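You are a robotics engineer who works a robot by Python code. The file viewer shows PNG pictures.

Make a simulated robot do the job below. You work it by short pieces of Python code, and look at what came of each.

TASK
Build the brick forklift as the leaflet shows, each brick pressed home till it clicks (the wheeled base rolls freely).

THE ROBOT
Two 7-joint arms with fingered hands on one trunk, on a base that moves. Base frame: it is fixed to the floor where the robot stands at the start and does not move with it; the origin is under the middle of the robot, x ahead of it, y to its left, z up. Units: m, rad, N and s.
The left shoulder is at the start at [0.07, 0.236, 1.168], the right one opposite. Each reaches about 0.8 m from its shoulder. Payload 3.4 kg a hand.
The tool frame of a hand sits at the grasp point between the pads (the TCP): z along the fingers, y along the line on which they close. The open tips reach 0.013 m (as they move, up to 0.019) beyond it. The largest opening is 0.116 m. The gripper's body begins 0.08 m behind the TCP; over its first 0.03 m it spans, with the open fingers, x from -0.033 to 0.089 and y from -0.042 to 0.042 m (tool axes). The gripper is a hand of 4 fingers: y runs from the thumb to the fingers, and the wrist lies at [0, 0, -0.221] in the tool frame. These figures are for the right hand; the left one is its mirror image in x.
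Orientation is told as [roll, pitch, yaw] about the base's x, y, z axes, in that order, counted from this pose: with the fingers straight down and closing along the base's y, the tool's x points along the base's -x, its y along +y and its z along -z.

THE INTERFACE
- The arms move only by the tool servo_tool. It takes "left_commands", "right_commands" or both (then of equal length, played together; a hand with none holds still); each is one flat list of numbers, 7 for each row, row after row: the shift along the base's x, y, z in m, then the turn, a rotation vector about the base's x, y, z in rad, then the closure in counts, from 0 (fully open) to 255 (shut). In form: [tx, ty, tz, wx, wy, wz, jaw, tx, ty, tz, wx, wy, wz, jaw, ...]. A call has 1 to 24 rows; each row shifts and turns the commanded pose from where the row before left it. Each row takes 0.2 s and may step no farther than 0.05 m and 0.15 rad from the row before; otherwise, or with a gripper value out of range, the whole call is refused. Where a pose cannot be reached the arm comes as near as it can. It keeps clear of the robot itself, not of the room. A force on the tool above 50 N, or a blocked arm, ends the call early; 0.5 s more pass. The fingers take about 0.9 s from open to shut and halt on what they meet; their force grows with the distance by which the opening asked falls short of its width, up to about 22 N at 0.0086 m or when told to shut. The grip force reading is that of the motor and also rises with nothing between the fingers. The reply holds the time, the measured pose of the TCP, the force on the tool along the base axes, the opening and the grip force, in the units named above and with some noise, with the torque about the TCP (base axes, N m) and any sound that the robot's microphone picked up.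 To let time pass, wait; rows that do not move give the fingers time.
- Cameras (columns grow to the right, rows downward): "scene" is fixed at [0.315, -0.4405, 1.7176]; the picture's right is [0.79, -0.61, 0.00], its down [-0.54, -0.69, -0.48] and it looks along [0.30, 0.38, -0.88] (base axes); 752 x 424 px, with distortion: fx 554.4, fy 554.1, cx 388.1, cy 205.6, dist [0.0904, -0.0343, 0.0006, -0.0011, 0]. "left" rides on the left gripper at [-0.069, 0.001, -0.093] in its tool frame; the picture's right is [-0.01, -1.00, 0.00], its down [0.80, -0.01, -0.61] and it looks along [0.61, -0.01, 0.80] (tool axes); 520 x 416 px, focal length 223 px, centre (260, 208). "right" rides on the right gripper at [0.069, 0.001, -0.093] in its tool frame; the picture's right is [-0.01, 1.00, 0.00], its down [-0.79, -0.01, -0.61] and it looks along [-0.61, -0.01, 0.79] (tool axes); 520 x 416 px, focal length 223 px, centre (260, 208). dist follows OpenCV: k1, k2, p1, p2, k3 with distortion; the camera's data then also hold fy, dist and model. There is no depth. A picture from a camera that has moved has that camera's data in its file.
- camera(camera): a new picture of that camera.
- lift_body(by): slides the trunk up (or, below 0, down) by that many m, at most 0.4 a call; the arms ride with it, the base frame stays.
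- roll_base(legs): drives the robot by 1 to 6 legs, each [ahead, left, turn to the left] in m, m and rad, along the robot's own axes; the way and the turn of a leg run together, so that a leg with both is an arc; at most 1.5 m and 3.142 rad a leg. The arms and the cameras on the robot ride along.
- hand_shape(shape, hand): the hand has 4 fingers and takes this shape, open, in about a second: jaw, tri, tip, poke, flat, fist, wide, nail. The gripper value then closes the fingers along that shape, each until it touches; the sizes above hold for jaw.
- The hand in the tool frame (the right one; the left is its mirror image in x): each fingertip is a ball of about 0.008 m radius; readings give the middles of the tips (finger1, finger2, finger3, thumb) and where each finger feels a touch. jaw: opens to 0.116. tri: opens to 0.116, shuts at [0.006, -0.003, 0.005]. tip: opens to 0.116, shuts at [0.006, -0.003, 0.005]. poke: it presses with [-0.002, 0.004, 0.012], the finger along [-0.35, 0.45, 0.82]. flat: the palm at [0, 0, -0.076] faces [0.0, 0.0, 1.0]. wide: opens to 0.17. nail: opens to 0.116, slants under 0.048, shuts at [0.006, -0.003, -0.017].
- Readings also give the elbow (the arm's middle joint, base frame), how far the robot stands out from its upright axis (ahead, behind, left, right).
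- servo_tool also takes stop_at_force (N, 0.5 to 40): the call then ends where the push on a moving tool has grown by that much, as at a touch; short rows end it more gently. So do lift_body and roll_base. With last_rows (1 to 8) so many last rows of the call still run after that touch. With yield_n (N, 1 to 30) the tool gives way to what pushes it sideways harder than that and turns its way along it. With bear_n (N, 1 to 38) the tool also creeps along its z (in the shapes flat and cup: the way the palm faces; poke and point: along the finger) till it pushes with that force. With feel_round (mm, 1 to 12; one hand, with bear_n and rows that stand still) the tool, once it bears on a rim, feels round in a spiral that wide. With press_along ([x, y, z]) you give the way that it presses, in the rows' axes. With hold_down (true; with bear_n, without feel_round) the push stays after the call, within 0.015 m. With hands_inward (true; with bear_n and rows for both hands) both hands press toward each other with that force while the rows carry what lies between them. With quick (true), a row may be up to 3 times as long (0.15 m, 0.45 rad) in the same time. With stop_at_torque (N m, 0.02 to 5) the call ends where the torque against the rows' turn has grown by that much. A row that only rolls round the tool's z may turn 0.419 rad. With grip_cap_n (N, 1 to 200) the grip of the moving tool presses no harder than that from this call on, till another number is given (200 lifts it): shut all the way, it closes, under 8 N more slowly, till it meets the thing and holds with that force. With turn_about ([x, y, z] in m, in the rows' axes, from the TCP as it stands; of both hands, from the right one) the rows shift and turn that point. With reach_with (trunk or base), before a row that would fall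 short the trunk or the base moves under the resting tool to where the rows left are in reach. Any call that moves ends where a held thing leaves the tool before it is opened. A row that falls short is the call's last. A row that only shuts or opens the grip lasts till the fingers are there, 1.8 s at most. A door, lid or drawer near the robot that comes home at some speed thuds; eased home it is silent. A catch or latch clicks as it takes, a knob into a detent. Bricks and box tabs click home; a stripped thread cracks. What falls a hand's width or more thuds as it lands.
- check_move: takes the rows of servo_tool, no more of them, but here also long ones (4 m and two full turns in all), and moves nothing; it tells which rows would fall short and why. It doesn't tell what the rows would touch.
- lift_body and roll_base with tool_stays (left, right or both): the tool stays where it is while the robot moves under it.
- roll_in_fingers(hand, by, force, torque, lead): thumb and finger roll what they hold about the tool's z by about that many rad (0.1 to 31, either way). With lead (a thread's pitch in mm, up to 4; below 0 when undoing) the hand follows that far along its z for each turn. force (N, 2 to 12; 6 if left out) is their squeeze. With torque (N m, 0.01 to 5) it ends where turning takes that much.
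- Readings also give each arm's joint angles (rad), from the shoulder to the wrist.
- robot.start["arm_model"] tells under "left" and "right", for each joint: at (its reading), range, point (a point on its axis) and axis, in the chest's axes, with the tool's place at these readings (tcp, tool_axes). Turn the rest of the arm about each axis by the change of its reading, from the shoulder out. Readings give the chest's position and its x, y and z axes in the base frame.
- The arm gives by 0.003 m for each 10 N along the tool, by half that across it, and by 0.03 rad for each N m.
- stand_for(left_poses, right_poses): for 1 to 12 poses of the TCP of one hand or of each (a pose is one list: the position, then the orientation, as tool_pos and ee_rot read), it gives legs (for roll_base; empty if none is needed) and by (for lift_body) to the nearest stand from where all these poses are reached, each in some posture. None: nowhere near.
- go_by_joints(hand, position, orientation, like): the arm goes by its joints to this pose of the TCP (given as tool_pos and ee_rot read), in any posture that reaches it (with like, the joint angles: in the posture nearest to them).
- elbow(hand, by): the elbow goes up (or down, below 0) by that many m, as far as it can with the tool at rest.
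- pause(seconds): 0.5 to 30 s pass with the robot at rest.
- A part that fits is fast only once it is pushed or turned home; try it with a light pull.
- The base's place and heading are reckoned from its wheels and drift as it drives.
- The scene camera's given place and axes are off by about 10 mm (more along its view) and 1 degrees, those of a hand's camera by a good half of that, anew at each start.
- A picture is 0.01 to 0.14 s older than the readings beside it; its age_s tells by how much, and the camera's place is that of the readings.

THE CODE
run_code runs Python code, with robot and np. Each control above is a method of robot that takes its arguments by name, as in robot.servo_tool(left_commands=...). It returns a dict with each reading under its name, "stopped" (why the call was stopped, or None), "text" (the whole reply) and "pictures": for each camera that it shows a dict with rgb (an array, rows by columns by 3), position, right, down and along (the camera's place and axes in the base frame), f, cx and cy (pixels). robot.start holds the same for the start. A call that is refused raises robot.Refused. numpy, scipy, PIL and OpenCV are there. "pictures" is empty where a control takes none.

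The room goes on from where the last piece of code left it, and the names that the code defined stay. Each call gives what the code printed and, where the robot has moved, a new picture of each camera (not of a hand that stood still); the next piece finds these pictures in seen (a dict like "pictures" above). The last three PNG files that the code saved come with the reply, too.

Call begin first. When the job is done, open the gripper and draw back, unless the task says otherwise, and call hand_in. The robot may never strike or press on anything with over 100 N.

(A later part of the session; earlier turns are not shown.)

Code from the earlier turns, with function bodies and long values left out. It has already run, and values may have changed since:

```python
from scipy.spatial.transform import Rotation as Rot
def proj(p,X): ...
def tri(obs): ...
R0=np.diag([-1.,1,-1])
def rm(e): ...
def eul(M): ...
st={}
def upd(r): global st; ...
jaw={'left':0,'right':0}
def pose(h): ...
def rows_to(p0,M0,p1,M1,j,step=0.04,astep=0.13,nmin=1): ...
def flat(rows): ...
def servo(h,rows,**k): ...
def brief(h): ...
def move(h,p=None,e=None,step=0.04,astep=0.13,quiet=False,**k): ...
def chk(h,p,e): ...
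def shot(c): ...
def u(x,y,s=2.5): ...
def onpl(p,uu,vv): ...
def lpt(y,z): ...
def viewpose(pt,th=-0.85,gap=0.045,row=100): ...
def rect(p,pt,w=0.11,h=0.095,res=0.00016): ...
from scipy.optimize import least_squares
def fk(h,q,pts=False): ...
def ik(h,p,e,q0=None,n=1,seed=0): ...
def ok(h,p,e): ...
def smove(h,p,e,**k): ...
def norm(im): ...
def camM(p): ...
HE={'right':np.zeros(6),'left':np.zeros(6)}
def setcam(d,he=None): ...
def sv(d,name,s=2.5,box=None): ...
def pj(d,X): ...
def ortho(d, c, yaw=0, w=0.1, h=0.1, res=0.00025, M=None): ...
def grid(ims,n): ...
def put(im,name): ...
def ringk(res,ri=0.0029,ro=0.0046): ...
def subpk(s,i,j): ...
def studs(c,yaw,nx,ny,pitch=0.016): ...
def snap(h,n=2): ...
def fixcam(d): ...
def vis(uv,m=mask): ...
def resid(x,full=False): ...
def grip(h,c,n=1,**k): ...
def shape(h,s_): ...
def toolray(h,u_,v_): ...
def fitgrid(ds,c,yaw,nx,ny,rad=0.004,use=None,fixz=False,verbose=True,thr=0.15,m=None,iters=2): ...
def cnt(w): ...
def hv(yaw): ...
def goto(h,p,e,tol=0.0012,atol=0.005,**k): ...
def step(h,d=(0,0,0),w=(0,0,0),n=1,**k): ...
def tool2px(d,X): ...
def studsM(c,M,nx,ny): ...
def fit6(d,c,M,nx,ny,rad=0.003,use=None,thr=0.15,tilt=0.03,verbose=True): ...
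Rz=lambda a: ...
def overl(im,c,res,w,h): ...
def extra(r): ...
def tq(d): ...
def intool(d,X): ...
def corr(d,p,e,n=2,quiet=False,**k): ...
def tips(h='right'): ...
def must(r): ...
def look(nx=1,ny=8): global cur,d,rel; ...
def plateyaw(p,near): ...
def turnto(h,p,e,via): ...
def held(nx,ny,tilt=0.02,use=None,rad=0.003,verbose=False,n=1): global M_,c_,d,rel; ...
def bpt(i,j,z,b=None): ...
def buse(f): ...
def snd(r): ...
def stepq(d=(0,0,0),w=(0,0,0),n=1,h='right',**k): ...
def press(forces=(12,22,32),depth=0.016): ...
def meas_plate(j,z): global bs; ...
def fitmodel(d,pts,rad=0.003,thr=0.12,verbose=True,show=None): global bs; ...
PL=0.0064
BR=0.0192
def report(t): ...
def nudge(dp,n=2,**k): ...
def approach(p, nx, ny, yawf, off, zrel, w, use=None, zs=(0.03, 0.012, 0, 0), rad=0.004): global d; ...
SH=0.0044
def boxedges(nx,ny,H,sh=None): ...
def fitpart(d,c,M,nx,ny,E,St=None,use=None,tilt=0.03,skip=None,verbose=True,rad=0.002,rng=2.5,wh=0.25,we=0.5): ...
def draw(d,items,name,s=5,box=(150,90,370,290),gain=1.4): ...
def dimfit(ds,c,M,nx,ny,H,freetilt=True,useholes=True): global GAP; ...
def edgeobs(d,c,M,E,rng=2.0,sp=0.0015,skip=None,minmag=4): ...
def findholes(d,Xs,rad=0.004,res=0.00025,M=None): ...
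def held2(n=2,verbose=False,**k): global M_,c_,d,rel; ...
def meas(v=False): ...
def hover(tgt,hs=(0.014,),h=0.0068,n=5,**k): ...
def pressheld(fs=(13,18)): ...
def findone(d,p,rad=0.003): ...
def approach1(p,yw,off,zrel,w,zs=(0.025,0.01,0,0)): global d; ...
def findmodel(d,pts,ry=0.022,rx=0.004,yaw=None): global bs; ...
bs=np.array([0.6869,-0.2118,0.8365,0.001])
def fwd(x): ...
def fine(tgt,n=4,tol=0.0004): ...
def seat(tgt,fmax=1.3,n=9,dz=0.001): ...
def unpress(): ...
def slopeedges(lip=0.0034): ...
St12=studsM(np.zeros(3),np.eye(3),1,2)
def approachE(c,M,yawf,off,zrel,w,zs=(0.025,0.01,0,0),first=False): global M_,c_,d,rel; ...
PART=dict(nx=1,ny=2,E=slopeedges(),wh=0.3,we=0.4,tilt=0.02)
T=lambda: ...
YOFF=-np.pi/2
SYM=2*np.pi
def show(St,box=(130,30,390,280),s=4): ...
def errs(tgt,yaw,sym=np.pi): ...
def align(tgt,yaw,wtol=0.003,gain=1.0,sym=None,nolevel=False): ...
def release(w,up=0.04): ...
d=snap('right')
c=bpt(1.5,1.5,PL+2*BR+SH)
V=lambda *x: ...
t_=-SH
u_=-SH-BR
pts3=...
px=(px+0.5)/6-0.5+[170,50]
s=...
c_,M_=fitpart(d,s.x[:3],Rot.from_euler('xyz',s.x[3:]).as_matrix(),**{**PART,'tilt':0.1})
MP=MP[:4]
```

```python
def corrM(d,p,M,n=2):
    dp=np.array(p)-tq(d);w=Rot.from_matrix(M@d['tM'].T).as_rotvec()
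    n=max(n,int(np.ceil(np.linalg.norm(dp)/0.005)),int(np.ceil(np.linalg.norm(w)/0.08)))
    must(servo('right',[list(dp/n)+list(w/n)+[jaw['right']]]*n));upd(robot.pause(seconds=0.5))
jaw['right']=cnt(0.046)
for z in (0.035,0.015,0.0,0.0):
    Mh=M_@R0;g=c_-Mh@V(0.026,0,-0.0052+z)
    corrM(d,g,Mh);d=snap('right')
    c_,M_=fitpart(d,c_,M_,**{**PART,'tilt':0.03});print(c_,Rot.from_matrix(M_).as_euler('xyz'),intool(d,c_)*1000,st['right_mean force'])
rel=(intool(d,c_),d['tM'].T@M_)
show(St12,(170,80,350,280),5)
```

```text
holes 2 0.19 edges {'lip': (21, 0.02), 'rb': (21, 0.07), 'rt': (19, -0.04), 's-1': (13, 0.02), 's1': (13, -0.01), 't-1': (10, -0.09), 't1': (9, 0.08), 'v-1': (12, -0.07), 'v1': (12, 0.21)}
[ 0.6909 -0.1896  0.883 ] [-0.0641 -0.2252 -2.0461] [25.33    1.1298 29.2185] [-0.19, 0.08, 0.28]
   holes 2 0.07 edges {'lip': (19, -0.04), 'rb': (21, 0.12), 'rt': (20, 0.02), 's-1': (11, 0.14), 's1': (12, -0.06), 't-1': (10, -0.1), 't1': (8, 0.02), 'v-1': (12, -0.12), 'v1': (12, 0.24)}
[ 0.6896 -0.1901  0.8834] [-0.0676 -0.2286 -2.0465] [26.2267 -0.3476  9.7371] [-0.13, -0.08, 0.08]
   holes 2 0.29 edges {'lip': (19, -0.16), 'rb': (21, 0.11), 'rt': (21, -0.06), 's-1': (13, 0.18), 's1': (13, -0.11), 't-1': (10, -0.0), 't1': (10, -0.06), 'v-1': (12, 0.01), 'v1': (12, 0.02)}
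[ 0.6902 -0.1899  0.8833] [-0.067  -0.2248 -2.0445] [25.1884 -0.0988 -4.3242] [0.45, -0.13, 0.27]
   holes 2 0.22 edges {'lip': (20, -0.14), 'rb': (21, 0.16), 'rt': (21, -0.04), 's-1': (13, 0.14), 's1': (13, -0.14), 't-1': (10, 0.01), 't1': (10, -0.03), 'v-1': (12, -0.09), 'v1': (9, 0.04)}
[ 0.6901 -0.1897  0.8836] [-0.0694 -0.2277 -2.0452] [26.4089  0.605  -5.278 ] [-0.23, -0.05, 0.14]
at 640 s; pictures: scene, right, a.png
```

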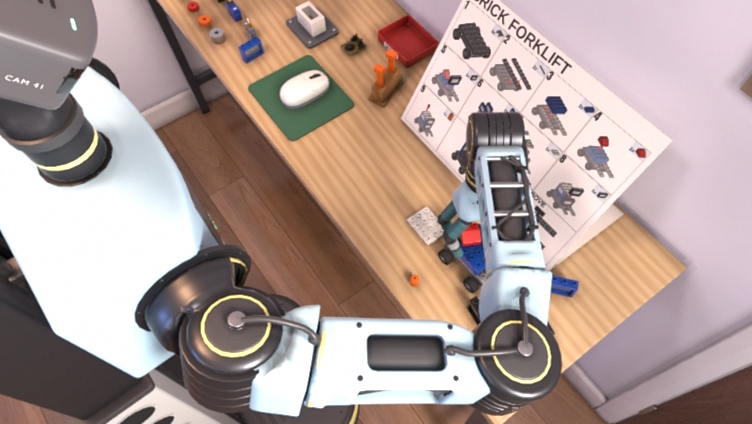

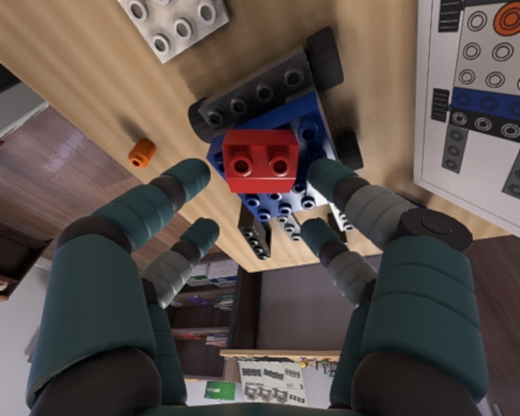

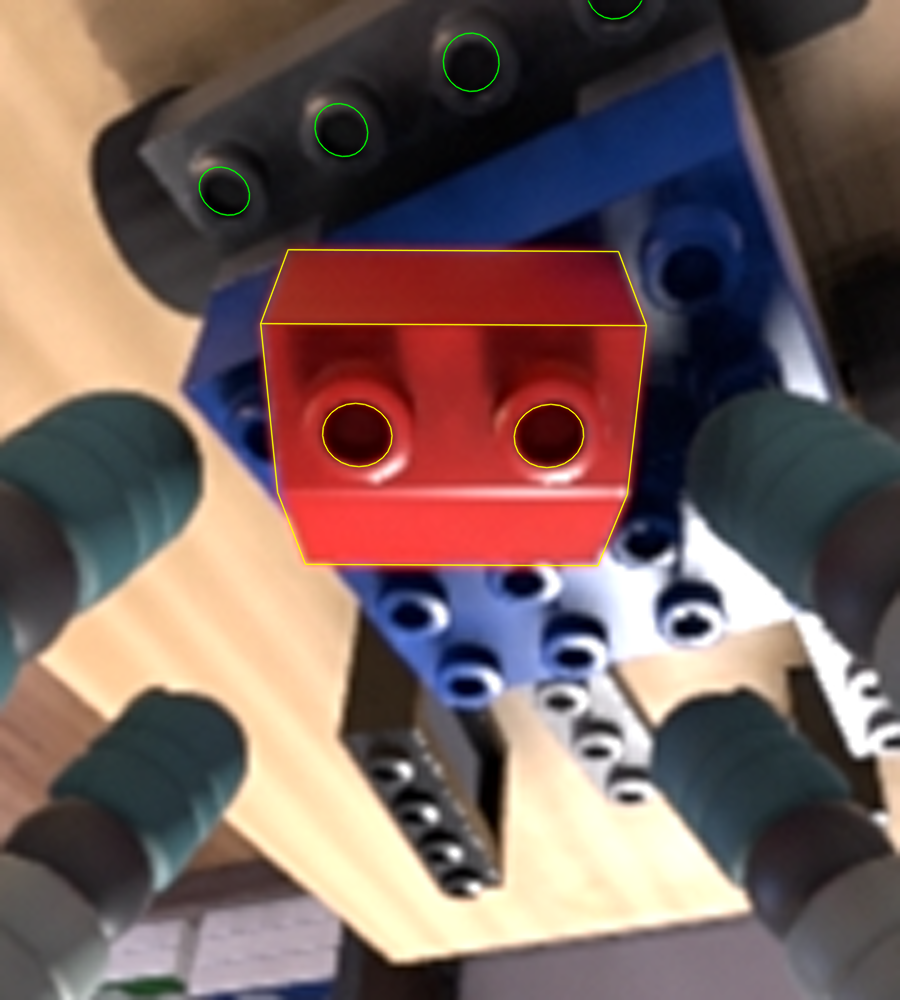

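```python
grip('right',cnt(0.036),2)
jaw['right']=cnt(0.019)
must(step('right',n=7,grip_cap_n=12));print(tips());held2(verbose=True)
must(stepq([0,0,0.006],n=4));held2()
must(stepq([0,0,0.012],n=4));held2()
MP=[(0,j,0) for j in range(4)]+[(1,0,PL+BR),(1,3,PL+BR)]+[(4,0,PL+BR),(4,3,PL+BR)]
align(T()+[0,0,0.02],bs[3]+YOFF)
held2(verbose=True);findmodel(d,MP,ry=0.012);report(T())
show(St12)
```

```text
right p=[ 0.677  -0.2129  0.8839] e=[-0.066 -0.223 -2.04 ] F=[-0.7, -0.4, 0.5] M=[-0.05, 0.0, 0.01] w=0.0226 g=9.2 ['right_mean force: [-0.05, -0.09, 0.1]', 'right_touch: [[0.0186, 0.0167, 0.0051], -, -, [0.0182, -0.0153, 0.0048]]']
tips y [ 22.7   7.4  -7.8 -20.2] z [ 5.1  1.6 -0.1  4.1]
   holes 2 0.21 edges {'lip': (20, -0.19), 'rb': (21, 0.19), 'rt': (21, -0.13), 's-1': (13, 0.27), 's1': (13, -0.42), 't-1': (10, -0.04), 't1': (10, -0.12), 'v-1': (12, 0.02), 'v1': (12, 0.17)}
   held [ 0.6911 -0.1903  0.8839] tilt [-0.1659  0.1731] in tool [26.04  1.45 -5.96]
right p=[ 0.678  -0.2134  0.8892] e=[-0.066 -0.223 -2.04 ] F=[0.1, -0.1, -0.2] M=[-0.01, -0.01, 0.01] w=0.0226 g=9.3 []
   held [ 0.6914 -0.1901  0.8884] tilt [-0.1645  0.1741] in tool [25.96  1.41 -5.77]
right p=[ 0.6785 -0.2141  0.9011] e=[-0.066 -0.223 -2.04 ] F=[0.0, 0.7, -0.2] M=[0.0, 0.02, 0.0] w=0.0226 g=9.2 []
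   held [ 0.6919 -0.191   0.9007] tilt [-0.165   0.1738] in tool [26.01  1.39 -5.88]
   holes 2 0.21 edges {'lip': (18, -0.26), 'rb': (21, 0.21), 'rt': (21, -0.33), 's-1': (6, 0.23), 's1': (13, -0.08), 't-1': (10, 0.3), 't1': (10, -0.21), 'v-1': (12, -0.0), 'v1': (12, -0.09)}
   held [ 0.6867 -0.1953  0.9009] tilt [-0.0042  0.0044] in tool [26.05  1.4  -5.95]
   shift [ 1.2 -6.4] score 0.40000004 next 0.16158974
   model [ 0.6868 -0.2261  0.8365 -0.0046] n 7 / 8 rms 0.23
ERR mm [  0.4   -6.67 -19.67] mrad [ 4.2 -4.4  1.3]
at 649 s; pictures: scene, right, a.png
```

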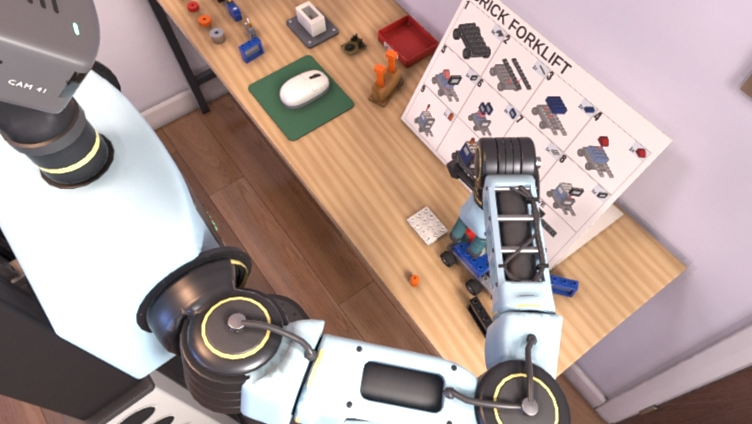

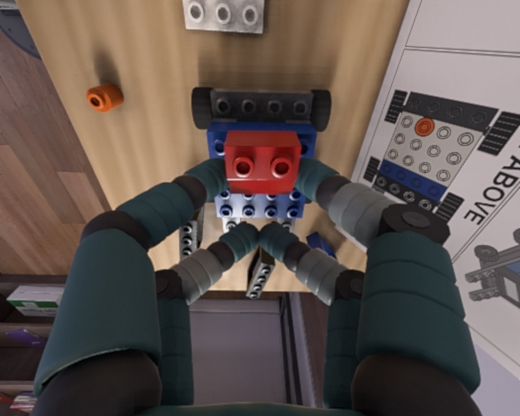

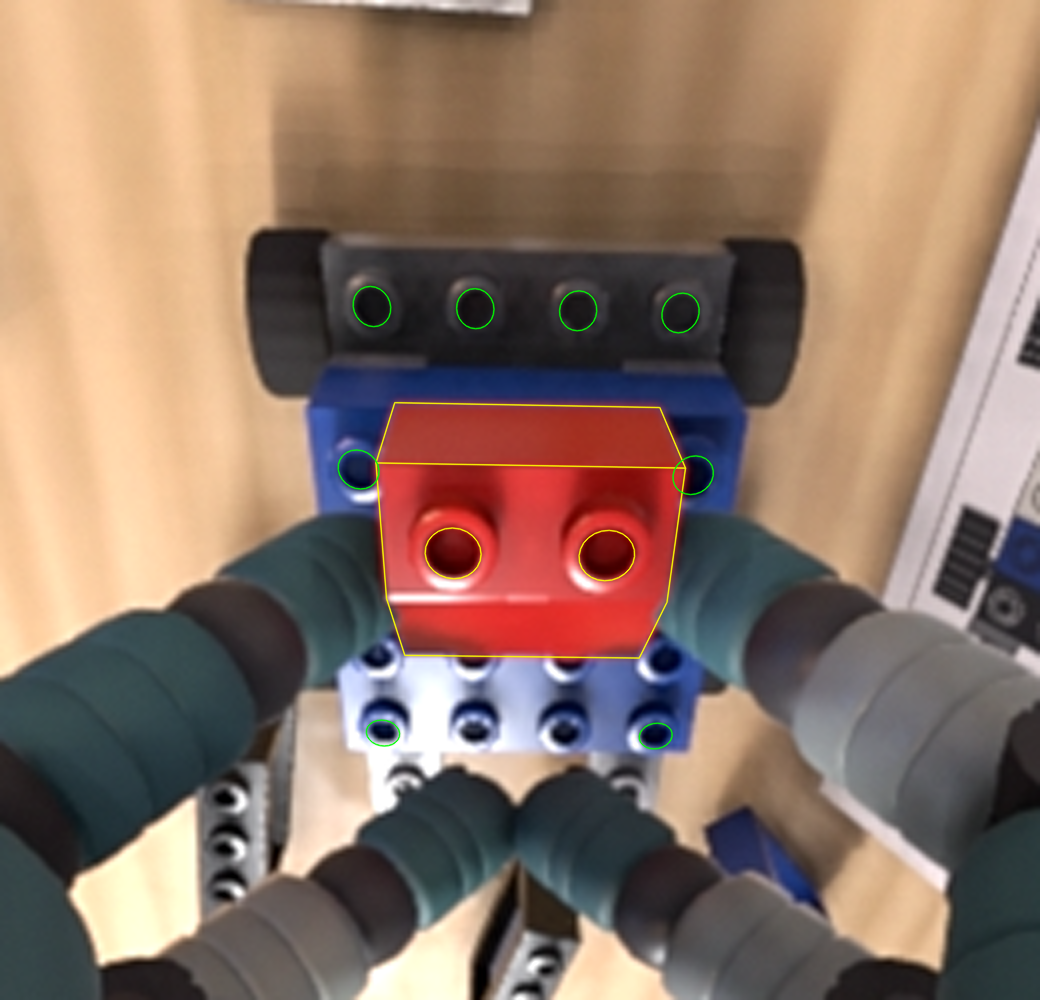

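```python
jaw['right']=255;must(stepq(n=5,grip_cap_n=200));print(tips())
MP=[(0,j,0) for j in range(4)]+[(1,0,PL+BR),(1,3,PL+BR)]+[(4,0,PL+BR),(4,3,PL+BR),(3,0,PL+BR),(3,3,PL+BR)]
meas();report(T());align(T()+[0,0,0.0075],bs[3]+YOFF,wtol=0.012)
meas();report(T())
fine(lambda:T()+[0,0,0.0062],n=3,tol=0.0005)
seat(T,fmax=2.0)
```

```text
right p=[ 0.6858 -0.2216  0.895 ] e=[ 0.014 -0.001 -1.554] F=[0.3, 0.4, 0.0] M=[-0.02, -0.02, 0.05] w=0.0227 g=22.0 ['right_mean force: [-0.2, 0.02, -0.01]']
tips y [ 22.6   5.2  -5.4 -20.2] z [ 4.  -1.2 -1.2  4.1]
   held [ 0.6867 -0.1952  0.9015] tilt [-0.0043  0.0087] in tool [26.08  1.43 -6.48]
   model [ 0.6868 -0.226   0.8365 -0.0067] n 10 / 10 rms 0.31
ERR mm [  0.46  -6.66 -20.14] mrad [ 4.3 -8.7 -6.2]
   held [ 0.686  -0.204   0.8889] tilt [-0.0032  0.0048] in tool [25.99  1.44 -6.31]
   model [ 0.6862 -0.2272  0.8369 -0.0086] n 9 / 10 rms 0.2
ERR mm [ 0.49  0.83 -7.21] mrad [  3.2  -4.8 -17.2]
F [ 0.07 -0.04 -0.24] M [0.0, 0.0, -0.05] [] []
   held [ 0.6861 -0.2028  0.888 ] tilt [-0.0027  0.0044] in tool [25.96  1.42 -6.27]
   model [ 0.6861 -0.2273  0.8366 -0.0061] n 9 / 10 rms 0.26
ERR mm [ 0.24 -0.41 -6.67] mrad [  2.7  -4.4 -12.4]
F [-0.24 -0.02  0.02] M [0.02, 0.04, -0.02] [] []
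   held [ 0.687  -0.2025  0.8862] tilt [-0.0033  0.0054] in tool [25.96  1.43 -6.24]
   model [ 0.6865 -0.2266  0.8364 -0.0056] n 8 / 10 rms 0.18
ERR mm [-0.21 -0.01 -5.  ] mrad [  3.2  -5.4 -10.1]
F [ 0.12 -0.21  0.  ] M [0.02, 0.01, 0.0] [] []
   held [ 0.6864 -0.2022  0.8859] tilt [-0.0011  0.0058] in tool [25.92  1.43 -6.13]
   model [ 0.6864 -0.2266  0.8365 -0.0069] n 8 / 10 rms 0.13
ERR mm [ 0.22 -0.36 -4.55] mrad [ 1.1 -5.8 -9.6]
F [-0.26  0.1   0.2 ] M [0.02, 0.0, -0.01] [] []
   held [ 0.6868 -0.2026  0.8841] tilt [-0.0008  0.0056] in tool [25.95  1.43 -6.17]
   model [ 0.6863 -0.2267  0.8361 -0.0056] n 9 / 10 rms 0.21
ERR mm [-0.31 -0.1  -3.2 ] mrad [ 0.8 -5.6 -6.7]
F [-0.35  0.56  1.22] M [0.04, 0.0, 0.04] [] []
   held [ 0.6871 -0.2028  0.8842] tilt [0.0051 0.0047] in tool [25.91  1.4  -6.24]
   model [ 0.6863 -0.2267  0.8362 -0.0063] n 9 / 10 rms 0.24
ERR mm [-0.53 -0.08 -3.12] mrad [-5.1 -4.7 -6.6]
F [-0.96 -0.08  3.05] M [0.06, -0.04, 0.03] [] []
   held [ 0.687  -0.2028  0.8842] tilt [-0.0004  0.0022] in tool [25.97  1.33 -6.45]
   model [ 0.6861 -0.2268  0.8362 -0.0098] n 8 / 10 rms 0.17
ERR mm [-0.59 -0.01 -3.25] mrad [ 0.4 -2.2 -8.3]
at 659 s; pictures: scene, right
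```

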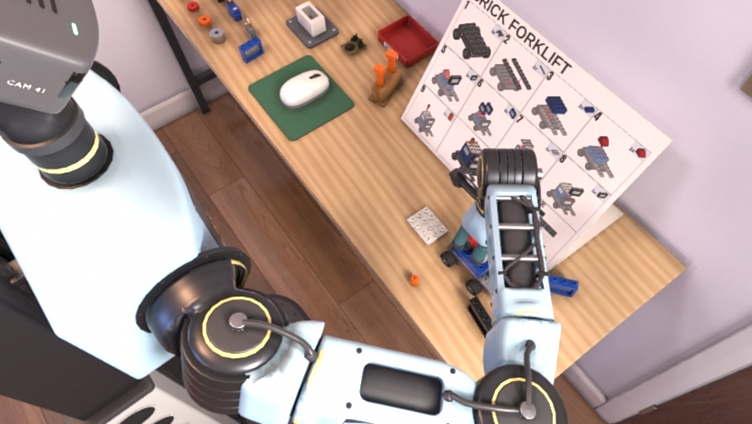

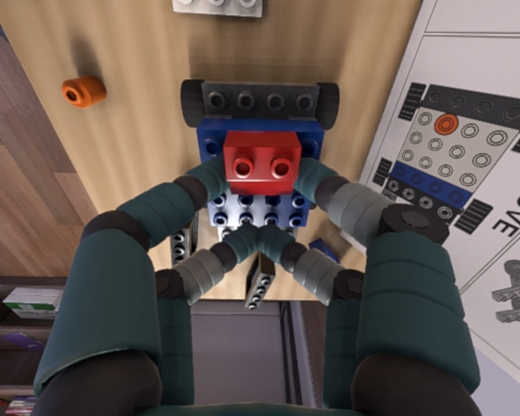

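```python
z0=rel[0][2];ck=pressheld((8,13,17));print(ck,extra(upd(robot.pause(seconds=0.5))))
```

```text
right p=[ 0.6857 -0.2288  0.8785] e=[ 0.013  0.003 -1.559] F=[1.5, -0.3, 7.4] M=[0.14, -0.03, 0.01] w=0.0227 g=22.3 ['right_mean force: [0.44, -0.02, 6.78]']
   held [ 0.6864 -0.2023  0.8849] tilt [ 0.0048 -0.002 ] in tool [25.85  0.97 -6.73]
   model [ 0.6857 -0.2262  0.837  -0.0098] n 8 / 10 rms 0.13
ERR mm [-0.57  0.02 -3.06] mrad [-4.8  2.  -8.4]
right p=[ 0.6858 -0.2284  0.878 ] e=[ 0.016  0.006 -1.555] F=[-1.0, -0.1, 13.1] M=[0.22, 0.05, -0.02] w=0.0227 g=22.2 ['right_mean force: [0.64, 0.06, 11.65]']
   held [ 0.6866 -0.2019  0.8852] tilt [ 0.0002 -0.0058] in tool [26.01  0.79 -7.15]
   model [ 0.6861 -0.226   0.8372 -0.0077] n 8 / 10 rms 0.11
ERR mm [-0.47 -0.07 -3.2 ] mrad [-0.2  5.8 -8.7]
right p=[ 0.6864 -0.2277  0.8775] e=[ 0.017  0.009 -1.556] F=[1.2, -0.3, 17.2] M=[0.34, 0.01, -0.01] w=0.0228 g=21.5 ['right_mean force: [0.34, 0.17, 15.92]']
   held [ 0.6861 -0.2014  0.8849] tilt [-0.0065 -0.012 ] in tool [26.12  0.78 -7.29]
   model [ 0.6857 -0.2256  0.8371 -0.0071] n 8 / 10 rms 0.14
ERR mm [-0.49 -0.01 -2.99] mrad [ 6.5 12.  -3.6]
False ['right_mean force: [0.79, -0.08, 17.47]', 'right_touch: [[0.0189, 0.0159, 0.0034], -, -, [0.0194, -0.0151, 0.0041]]']
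at 665 s; pictures: scene
```

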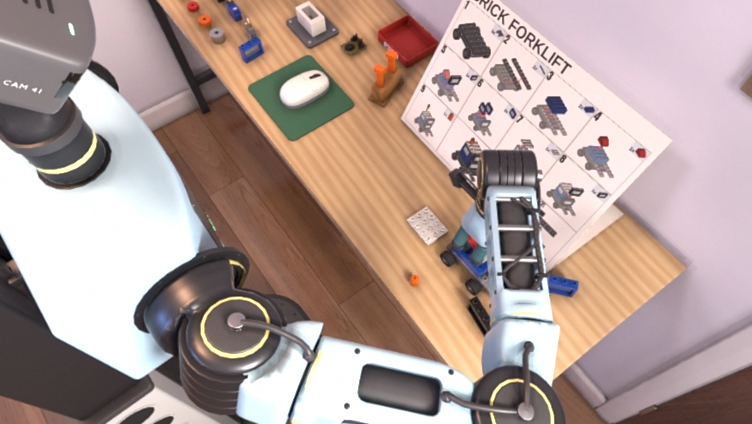

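```python
def unload(to=1.5):
    for k in range(5):
        upd(robot.pause(seconds=0.5));F=st['right_mean force'][2]
        if F<to+0.7: break
        must(servo('right',[[0,0,min(0.007,max(0.0006,(F-to)*0.0003))/4,0,0,0,jaw['right']]]*4))
    print('F',st['right_mean force'])
def meas(v=False,q=False):
    global d,c_,M_,rel
    d=snap('right',2)
    c_,M_=fitpart(d,tq(d)+d['tM']@rel[0],d['tM']@rel[1],verbose=v,**PART);rel=(intool(d,c_),d['tM'].T@M_)
    fitmodel(d,MP,verbose=v)
def report(t):
    e,w=errs(t,bs[3]+YOFF,SYM);print('   ERR mm',(e*1000).round(2),'mrad',(w*1000).round(1),'in tool',(rel[0]*1000).round(1),'model',bs);return e,w
unload(1.5);meas();report(T())
for dx in (-0.0006,-0.0006,-0.0006,0.0006):
    nudge([dx,0,0]);meas();report(T())
```

```text
F [0.07, -0.25, 0.6]
   ERR mm [ 0.01  0.88 -3.12] mrad [-4.3 14.7 -8.7] in tool [25.9  0.5 -6.5] model [ 0.6864 -0.2253  0.8366 -0.0118]
F [ 1.12 -0.24  0.75] M [0.01, -0.01, -0.03] [] []
   ERR mm [-0.13  0.95 -2.88] mrad [-8.6 23.   3.7] in tool [25.8  0.4 -6.5] model [ 0.6858 -0.2257  0.8361 -0.0004]
F [ 1.09 -0.12  0.73] M [0.04, -0.04, 0.0] [] []
   ERR mm [-0.13  0.95 -2.87] mrad [-8.9 20.8  4.5] in tool [25.8  0.5 -6.5] model [ 0.6858 -0.2257  0.8361 -0.0006]
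F [2.04 0.52 1.12] M [0.02, -0.03, -0.05] [] []
   ERR mm [-0.13  1.02 -2.72] mrad [-1.9 17.2  3.3] in tool [25.9  0.6 -6.5] model [ 0.6845 -0.226   0.8373  0.0059]
F [0.42 0.04 1.19] M [0.02, -0.01, 0.01] [] []
   ERR mm [-0.15  0.96 -2.75] mrad [-5.1 18.   4. ] in tool [25.9  0.5 -6.5] model [ 0.6846 -0.2263  0.8373  0.0059]
at 674 s; pictures: scene
```

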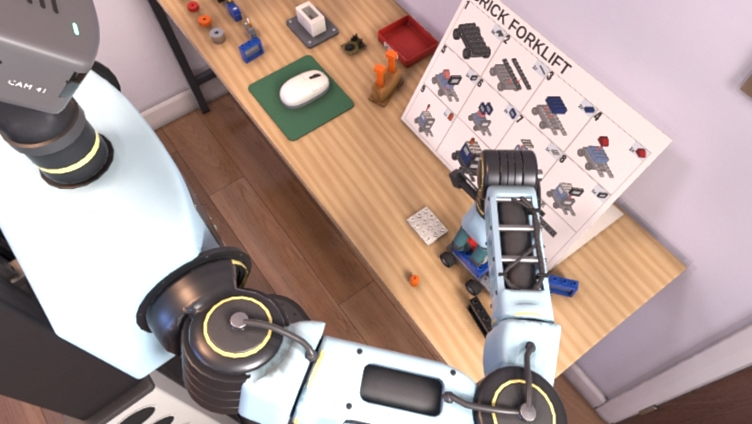

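```python
nudge([0.0005,0,0]);meas();report(T())
z0=rel[0][2];ck=pressheld((7,13,19));print(ck,extra(upd(robot.pause(seconds=0.5))))
```

```text
F [-1.26 -0.06  0.89] M [0.01, 0.01, 0.05] [] []
   ERR mm [-0.17  0.97 -2.57] mrad [-10.2  15.1   6.6] in tool [25.8  0.5 -6.5] model [ 0.686  -0.2257  0.8373  0.0017]
right p=[ 0.6851 -0.229   0.8757] e=[ 0.013  0.004 -1.554] F=[-0.9, 0.3, 6.3] M=[0.14, 0.04, 0.03] w=0.0225 g=22.4 ['right_mean force: [-1.41, 0.09, 5.39]']
   ERR mm [-0.15  1.03 -2.01] mrad [-6.8 11.7  1.8] in tool [25.9  0.6 -6.7] model [ 0.6851 -0.2256  0.8363  0.0015]
right p=[ 0.686  -0.2277  0.8757] e=[ 0.014  0.008 -1.555] F=[-1.5, -0.1, 11.5] M=[0.22, 0.07, 0.04] w=0.023 g=22.2 ['right_mean force: [-1.52, 0.24, 10.53]']
   ERR mm [-0.06  1.03 -1.2 ] mrad [-14.9  11.9  -3.1] in tool [25.9  0.6 -7.2] model [ 0.6854 -0.2242  0.8369 -0.0011]
right p=[ 0.6863 -0.2276  0.8746] e=[ 0.01   0.013 -1.556] F=[-2.2, 0.3, 18.8] M=[0.33, 0.23, 0.02] w=0.0233 g=22.3 ['right_mean force: [-2.43, -0.07, 17.49]']
   ERR mm [-0.06  1.05 -0.83] mrad [-22.3  -0.7   3.3] in tool [25.8  1.1 -7.5] model [ 0.6859 -0.2237  0.8368 -0.0014]
False ['right_mean force: [-2.55, -0.18, 19.58]', 'right_touch: [[0.0196, 0.0173, 0.0041], -, -, [0.0175, -0.0171, 0.0062]]']
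at 682 s; pictures: scene, right
```

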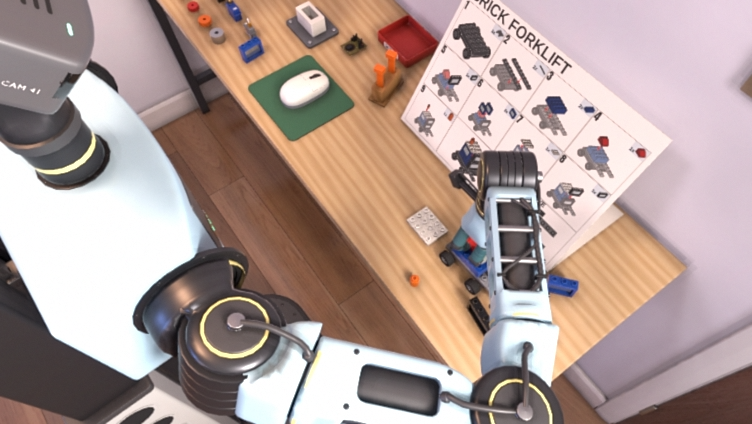

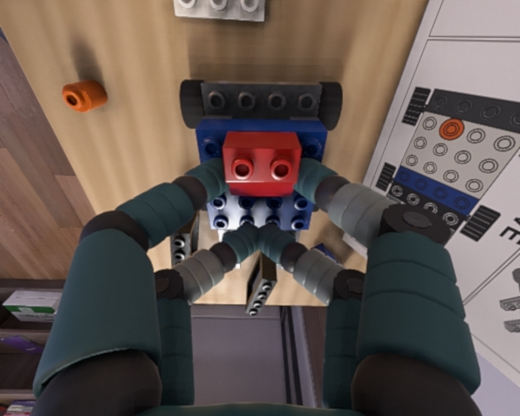

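```python
release(0.042,0.03)
d=snap('right');MP=[(0,j,0) for j in range(4)]+[(i,j,PL+BR) for i in (1,2,3,4) for j in (0,3)]+[(4,1,PL+BR),(4,2,PL+BR)];findmodel(d,MP,ry=0.012)
c_,M_=fitpart(d,T()+[0,0,0.001],Rz(bs[3]+YOFF),**PART);report(T());show(St12,(170,50,350,250),5)
```

```text
right p=[ 0.6855 -0.228   0.8747] e=[ 0.012  0.009 -1.557] F=[-2.7, -1.1, 5.5] M=[0.16, 0.05, 0.03] w=0.0232 g=22.4 []
right p=[ 0.6854 -0.2281  0.8749] e=[ 0.016  0.002 -1.555] F=[-2.7, -0.7, 6.3] M=[0.15, 0.09, 0.0] w=0.0232 g=22.0 []
right p=[ 0.686  -0.228   0.8751] e=[ 0.014  0.    -1.555] F=[-2.5, -0.3, 1.3] M=[0.1, 0.01, 0.03] w=0.0234 g=22.0 []
right p=[ 0.6869 -0.2279  0.8763] e=[ 0.016  0.    -1.555] F=[-1.5, 0.4, 2.6] M=[0.06, 0.01, 0.02] w=0.0221 g=1.8 ['right_mean force: [-1.11, 0.04, 2.27]']
right p=[ 0.6864 -0.2281  0.9047] e=[ 0.015 -0.001 -1.557] F=[0.1, 0.4, 0.3] M=[-0.03, -0.01, -0.01] w=0.0416 g=0.1 []
   shift [ 0.  -0.4] score 0.40000007 next 0.22154246
   model [ 0.686  -0.2243  0.8365 -0.    ] n 14 / 14 rms 0.25
   holes 2 0.15 edges {'lip': (21, -0.13), 'rb': (21, 0.19), 'rt': (18, -0.12), 's-1': (13, -0.05), 's1': (13, -0.09), 't-1': (10, 0.13), 't1': (10, -0.1), 'v-1': (12, -0.07), 'v1': (12, -0.05)}
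   ERR mm [-0.03  0.79 -1.1 ] mrad [-17.9  -7.1  -2.1] in tool [25.8  1.1 -7.5] model [ 0.686  -0.2243  0.8365 -0.    ]
at 691 s; pictures: scene, right, a.png
```

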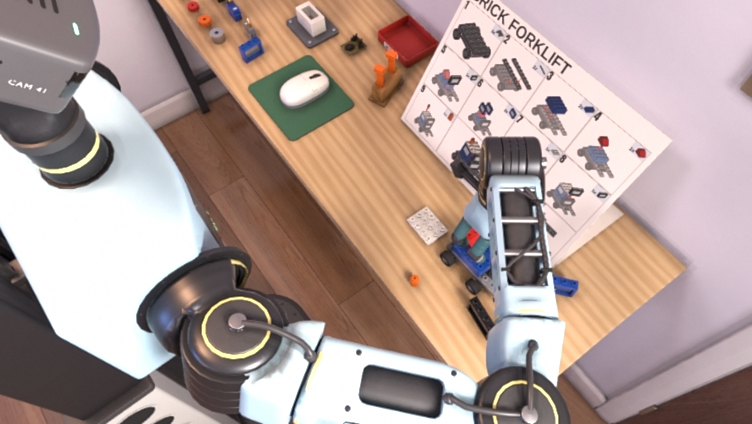

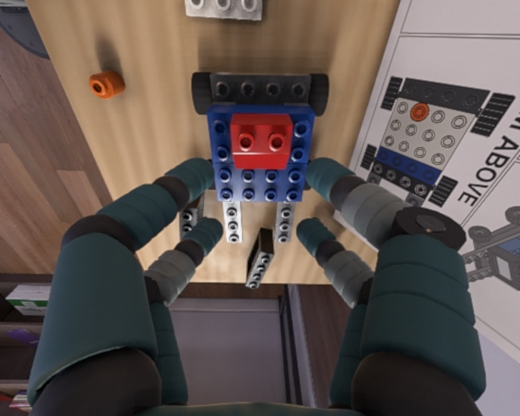

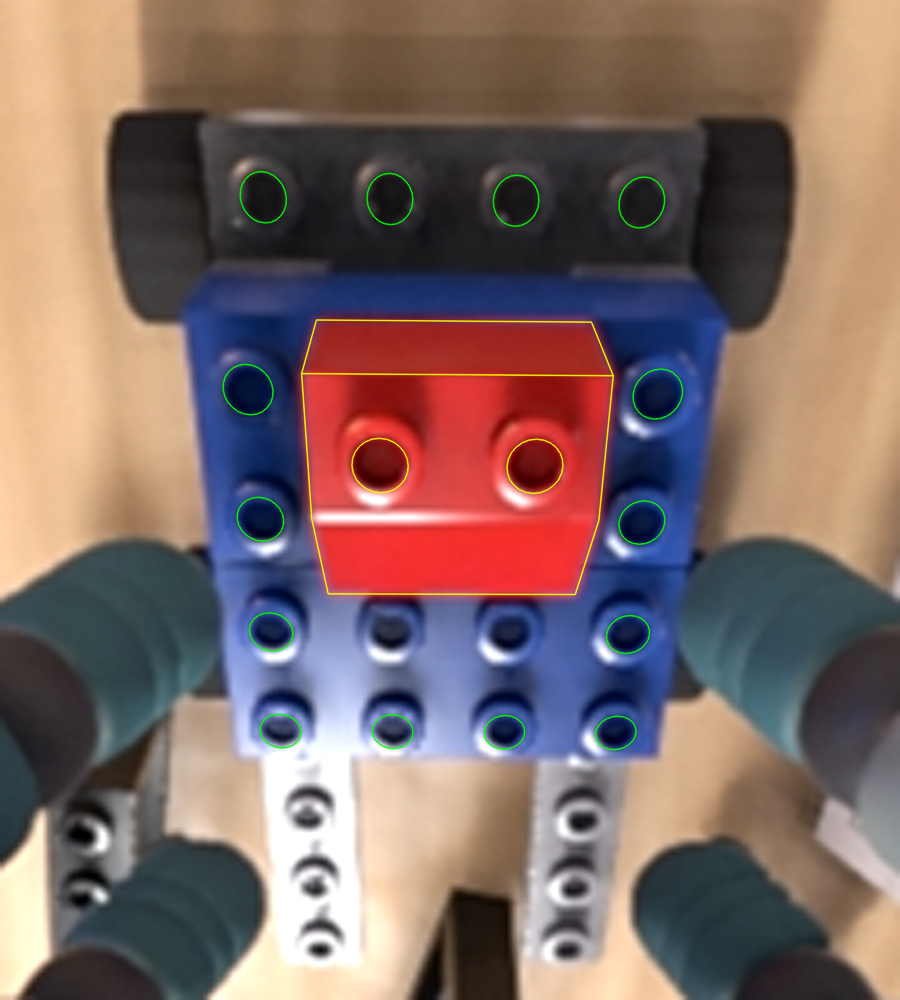

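```python
grip('right',255,1,grip_cap_n=200)
yw=bs[3]-np.pi/2;MP=MP[:6]
for z in (0.902,0.900):
    d=snap('right');fitmodel(d,MP);g=bpt(1.27,1.5,0)+0.019*hv(yw);corr(d,[g[0],g[1],z],[0,0,yw])
d=snap('right');fitmodel(d,MP);print(intool(d,bpt(1,1.5,PL+2*BR+0.001))*1000)
r=press((9,15,21),0.012)
d=snap('right');fitmodel(d,MP);print(intool(d,bpt(1,1.5,PL+2*BR))*1000)
```

```text
model [ 0.6859 -0.2243  0.8366 -0.0015] n 6 / 6 rms 0.27
corr [ 0.635   4.1822 -2.4322] [  0.8967  15.0066 -13.8264] right p=[ 0.6866 -0.2249  0.9039] e=[ 0.003 -0.002 -1.563] F=[0.7, 0.3, 0.5] M=[0.0, 0.0, -0.01] w=0.0001 g=21.8
   model [ 0.6871 -0.2243  0.838   0.0027] n 6 / 6 rms 0.24
corr [ 0.4328  0.5331 -3.5678] [ 1.9883  3.0078 -7.8222] right p=[ 0.6852 -0.2249  0.8995] e=[-0.006  0.003 -1.573] F=[0.3, 0.3, -0.2] M=[-0.02, 0.03, -0.02] w=0.0001 g=22.2
   model [ 0.6858 -0.2254  0.837  -0.001 ] n 6 / 6 rms 0.25
[23.3558  0.8059 16.4679]
STOPPED stopped in row 6 (right hand): the force on the tool changed by as much as was asked; the commanded pose now lies on the row's line, as far along as the tool got
right p=[ 0.6864 -0.224   0.8966] e=[-0.006  0.004 -1.573] F=[-0.8, 0.3, 1.2] M=[0.01, 0.01, 0.0] w=0.0001 g=22.2 []
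right p=[ 0.6875 -0.2238  0.8967] e=[ 0.     0.008 -1.574] F=[1.1, 0.7, 9.7] M=[0.17, -0.09, 0.0] w=0.0001 g=21.9 ['right_mean force: [1.23, 0.07, 6.25]']
right p=[ 0.688  -0.2229  0.8942] e=[ 0.003  0.011 -1.573] F=[1.5, -0.5, 14.1] M=[0.27, -0.08, -0.04] w=0.0001 g=22.2 ['right_mean force: [1.59, -0.03, 13.58]']
right p=[ 0.688  -0.223   0.8944] e=[ 0.007  0.017 -1.574] F=[2.6, 0.2, 19.4] M=[0.4, -0.12, -0.04] w=0.0001 g=22.1 ['right_mean force: [1.68, 0.1, 19.18]', 'heard: click']
>> ['heard: click']
   model [ 0.687  -0.223   0.8373  0.0037] n 6 / 6 rms 0.22
[22.6109 -1.2112 12.3278]
at 703 s; pictures: scene, right
```

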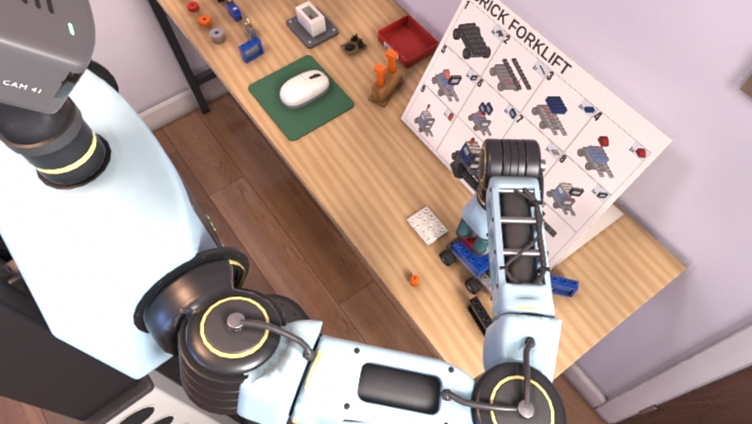

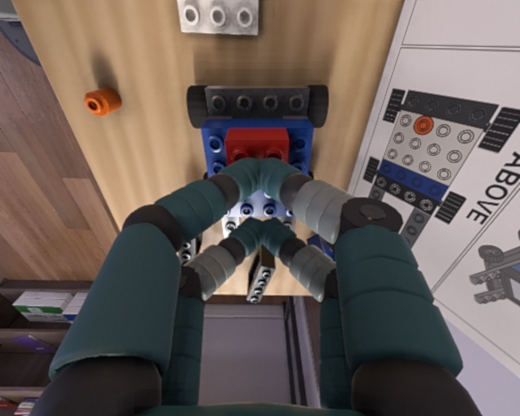

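```python
def unpress():
    F=st['right_wrist_force'][2]
    stepq([0,0,max(0.003,F*0.0004)],n=8)
    z0=st['right_tool_pos'][2]
    for k in range(3):
        dz=z0+0.025-st['right_tool_pos'][2]
        if dz<0.004: break
        stepq([0,0,dz],n=5)
unpress();grip('right',cnt(0.06));upd(robot.pause(seconds=0.5))
d=snap('right');MP=[(0,j,0) for j in range(4)]+[(i,j,PL+BR) for i in (1,2,3,4) for j in (0,3)]+[(4,1,PL+BR),(4,2,PL+BR)];findmodel(d,MP,ry=0.012)
c_,M_=fitpart(d,T(),Rz(bs[3]+YOFF),**PART);report(T())
c_,M_=fitpart(d,T(),Rz(bs[3]+YOFF),**{**PART,'tilt':0.001});report(T())
calL=[]
for p_,e_ in [([0.61,0.45,0.93],[0,0,0]),([0.61,0.45,0.90],[0,0,0.7]),([0.61,0.45,0.90],[0,0,1.57]),([0.61,0.45,0.90],[0,0,2.3]),([0.61,0.45,0.90],[0,0,3.0])]:
    if ok('left',p_,e_):
        move('left',p_,e_,quiet=True);robot.pause(seconds=0.5);calL.append(snap('left'));print(st['left_joint angles'])
put(grid([ortho(c,[0.61,0.45,0.843],w=0.1,h=0.1)[0] for c in calL],3),'a.png')
```

```text
right p=[ 0.6878 -0.2245  0.8954] e=[ 0.001  0.011 -1.573] F=[0.1, -0.9, 6.5] M=[0.11, -0.07, -0.03] w=0.0001 g=22.3 []
right p=[ 0.6867 -0.2237  0.9187] e=[-0.004  0.005 -1.574] F=[0.5, 1.3, -0.1] M=[-0.01, 0.03, 0.0] w=0.0001 g=21.7 []
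   shift [-0.8 -2. ] score 0.40000007 next 0.2206169
   model [ 0.6864 -0.2252  0.8372  0.0012] n 14 / 14 rms 0.26
   holes 2 0.16 edges {'lip': (21, -0.16), 'rb': (21, 0.26), 'rt': (19, -0.13), 's-1': (13, -0.03), 's1': (13, -0.06), 't-1': (10, 0.18), 't1': (10, -0.12), 'v-1': (12, -0.21), 'v1': (12, 0.07)}
   ERR mm [-0.03  0.82  0.52] mrad [-13.8  -0.    4.3] in tool [25.8  1.1 -7.5] model [ 0.6864 -0.2252  0.8372  0.0012]
   holes 2 0.15 edges {'lip': (21, -0.14), 'rb': (21, 0.28), 'rt': (19, -0.16), 's-1': (13, -0.03), 's1': (13, -0.05), 't-1': (10, 0.17), 't1': (10, -0.11), 'v-1': (12, -0.21), 'v1': (12, 0.07)}
   ERR mm [-0.03  0.84  0.56] mrad [-12.6  -0.    4.3] in tool [25.8  1.1 -7.5] model [ 0.6864 -0.2252  0.8372  0.0012]
[1.59, 1.625, -1.642, 1.915, -1.59, 1.524, -1.279]
[1.506, 1.6, -1.649, 1.894, -1.613, 1.436, -0.576]
[1.456, 1.614, -1.604, 1.911, -1.621, 1.426, 0.298]
[1.415, 1.606, -1.567, 1.895, -1.614, 1.428, 1.023]
[1.379, 1.606, -1.532, 1.895, -1.614, 1.426, 1.719]
at 719 s; pictures: scene, right, left, a.png
```

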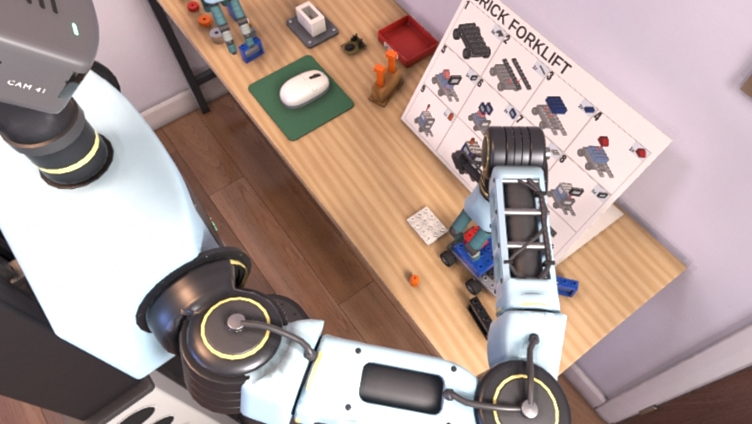

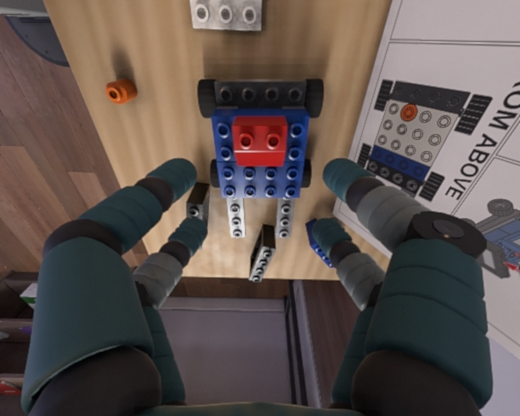

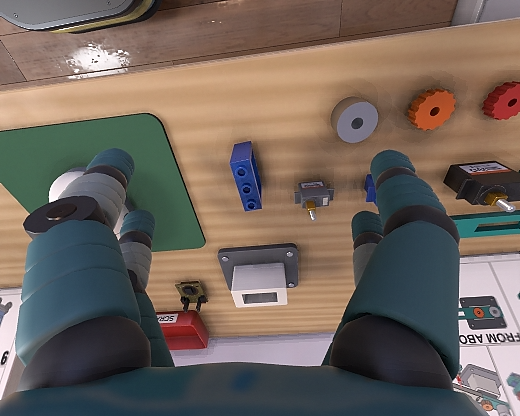

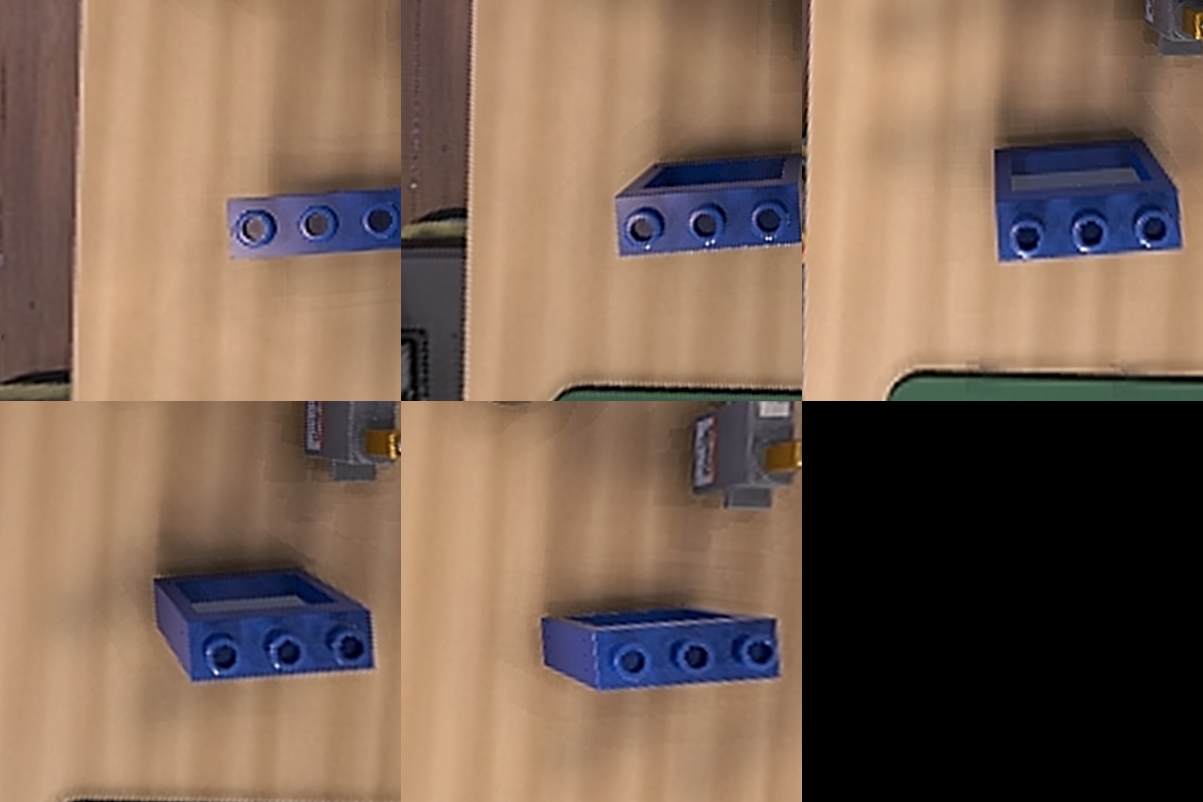

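```python
ZW=0.8000+2*BR+SH
init=[(0.639,0.4443),(0.6365,0.4443),(0.632,0.4423),(0.6315,0.4375),(0.633,0.4363)]
oL=[findholes(c,studs([x,y,0.843],0.08,3,1),0.002) for c,(x,y) in zip(calL,init)]
def fL(x):
    out=[];Xs=studs([x[6],x[7],ZW],x[8],3,1)
    for c,o in zip(calL,oL):
        dd=setcam(dict(c),x[:6]);out.append((pj(dd,Xs)-o[:,:2]).ravel()/0.7)
    return np.r_[np.concatenate(out),x[:3]/0.004,x[3:6]/0.01]
s=least_squares(fL,np.r_[np.zeros(6),0.636,0.44,0.08],x_scale=0.001);print(s.x,(s.fun[:-6]*0.7).std())
HE['left']=s.x[:6].copy();w2=np.r_[s.x[6:8],ZW,s.x[8]]
for c in calL: setcam(c)
c=[0.63,0.46,0.82]
put(overl(ortho(calL[4],c,w=0.16,h=0.2,res=0.0002)[0]*1.2,c,0.0002,0.16,0.2),'a.png')
sv(calL[2],'b.png',5,(180,90,340,230))
```

```text
[ 0.0026  0.0014  0.0009 -0.0023  0.0083  0.0056  0.6367  0.4391  0.0711] 0.5004178609288855
at 719 s; pictures: a.png, b.png
```

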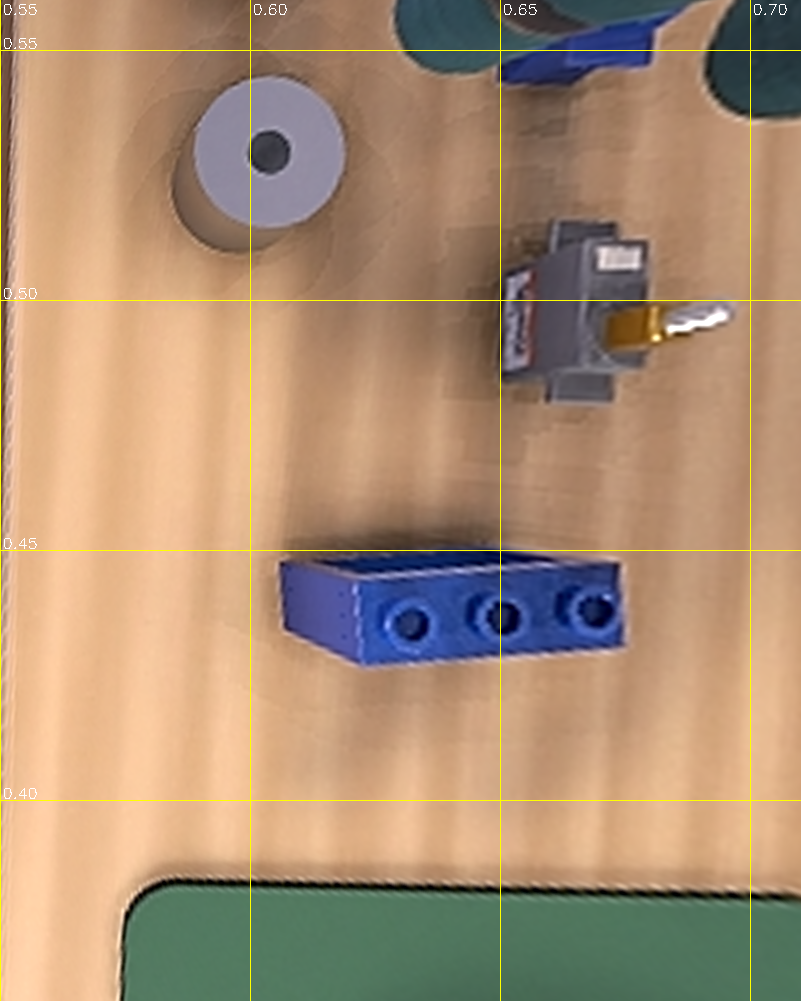

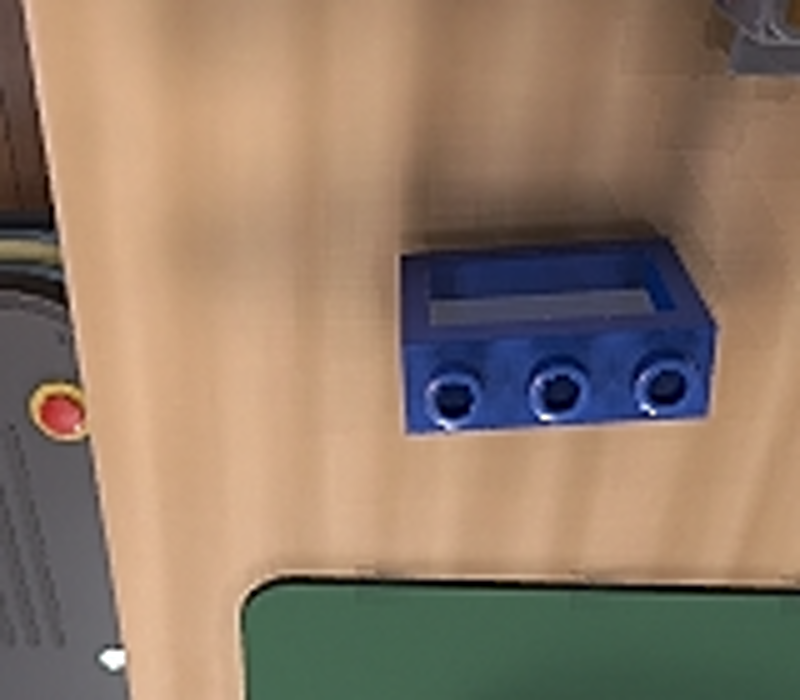

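```python
jaw['left']=cnt(0.028);yw=w2[3]+np.pi
must(smove('left',[w2[0],w2[1],0.875],[0,0,yw],quiet=True));upd(robot.pause(seconds=0.5))
for z in (0.855,0.8385,0.8385):
    dl=snap('left');w2=fitgrid(dl,w2[:3],w2[3],3,1,rad=0.003);print(intool(dl,w2)*1000)
    corr(dl,[w2[0],w2[1],w2[2]+z-ZW],[0,0,w2[3]+np.pi],quiet=True)
dl=snap('left');w2=fitgrid(dl,w2[:3],w2[3],3,1,rad=0.003);print(intool(dl,w2)*1000,brief('left'),st['left_mean force'])
```

```text
fit [0.6364 0.4388 0.8415 0.0675] n [3] rms px 0.02
[-0.2601  0.5924 33.4154]
fit [0.6363 0.4395 0.8423 0.0656] n [3] rms px 0.08
[-0.9483  0.6943 11.9847]
fit [0.6359 0.4382 0.8431 0.0698] n [3] rms px 0.11
[ 1.2274  0.2297 -4.6536]
fit [0.637  0.4393 0.8417 0.0683] n [3] rms px 0.07
[-0.0335 -0.9627 -4.1443] left p=[0.6377 0.4388 0.8368] e=[-0.001  0.001 -3.073] F=[-0.4, -0.6, -0.2] M=[0.05, -0.01, -0.01] w=0.0272 g=0.1 [0.06, 0.2, -0.29]
at 725 s; pictures: scene, left
```

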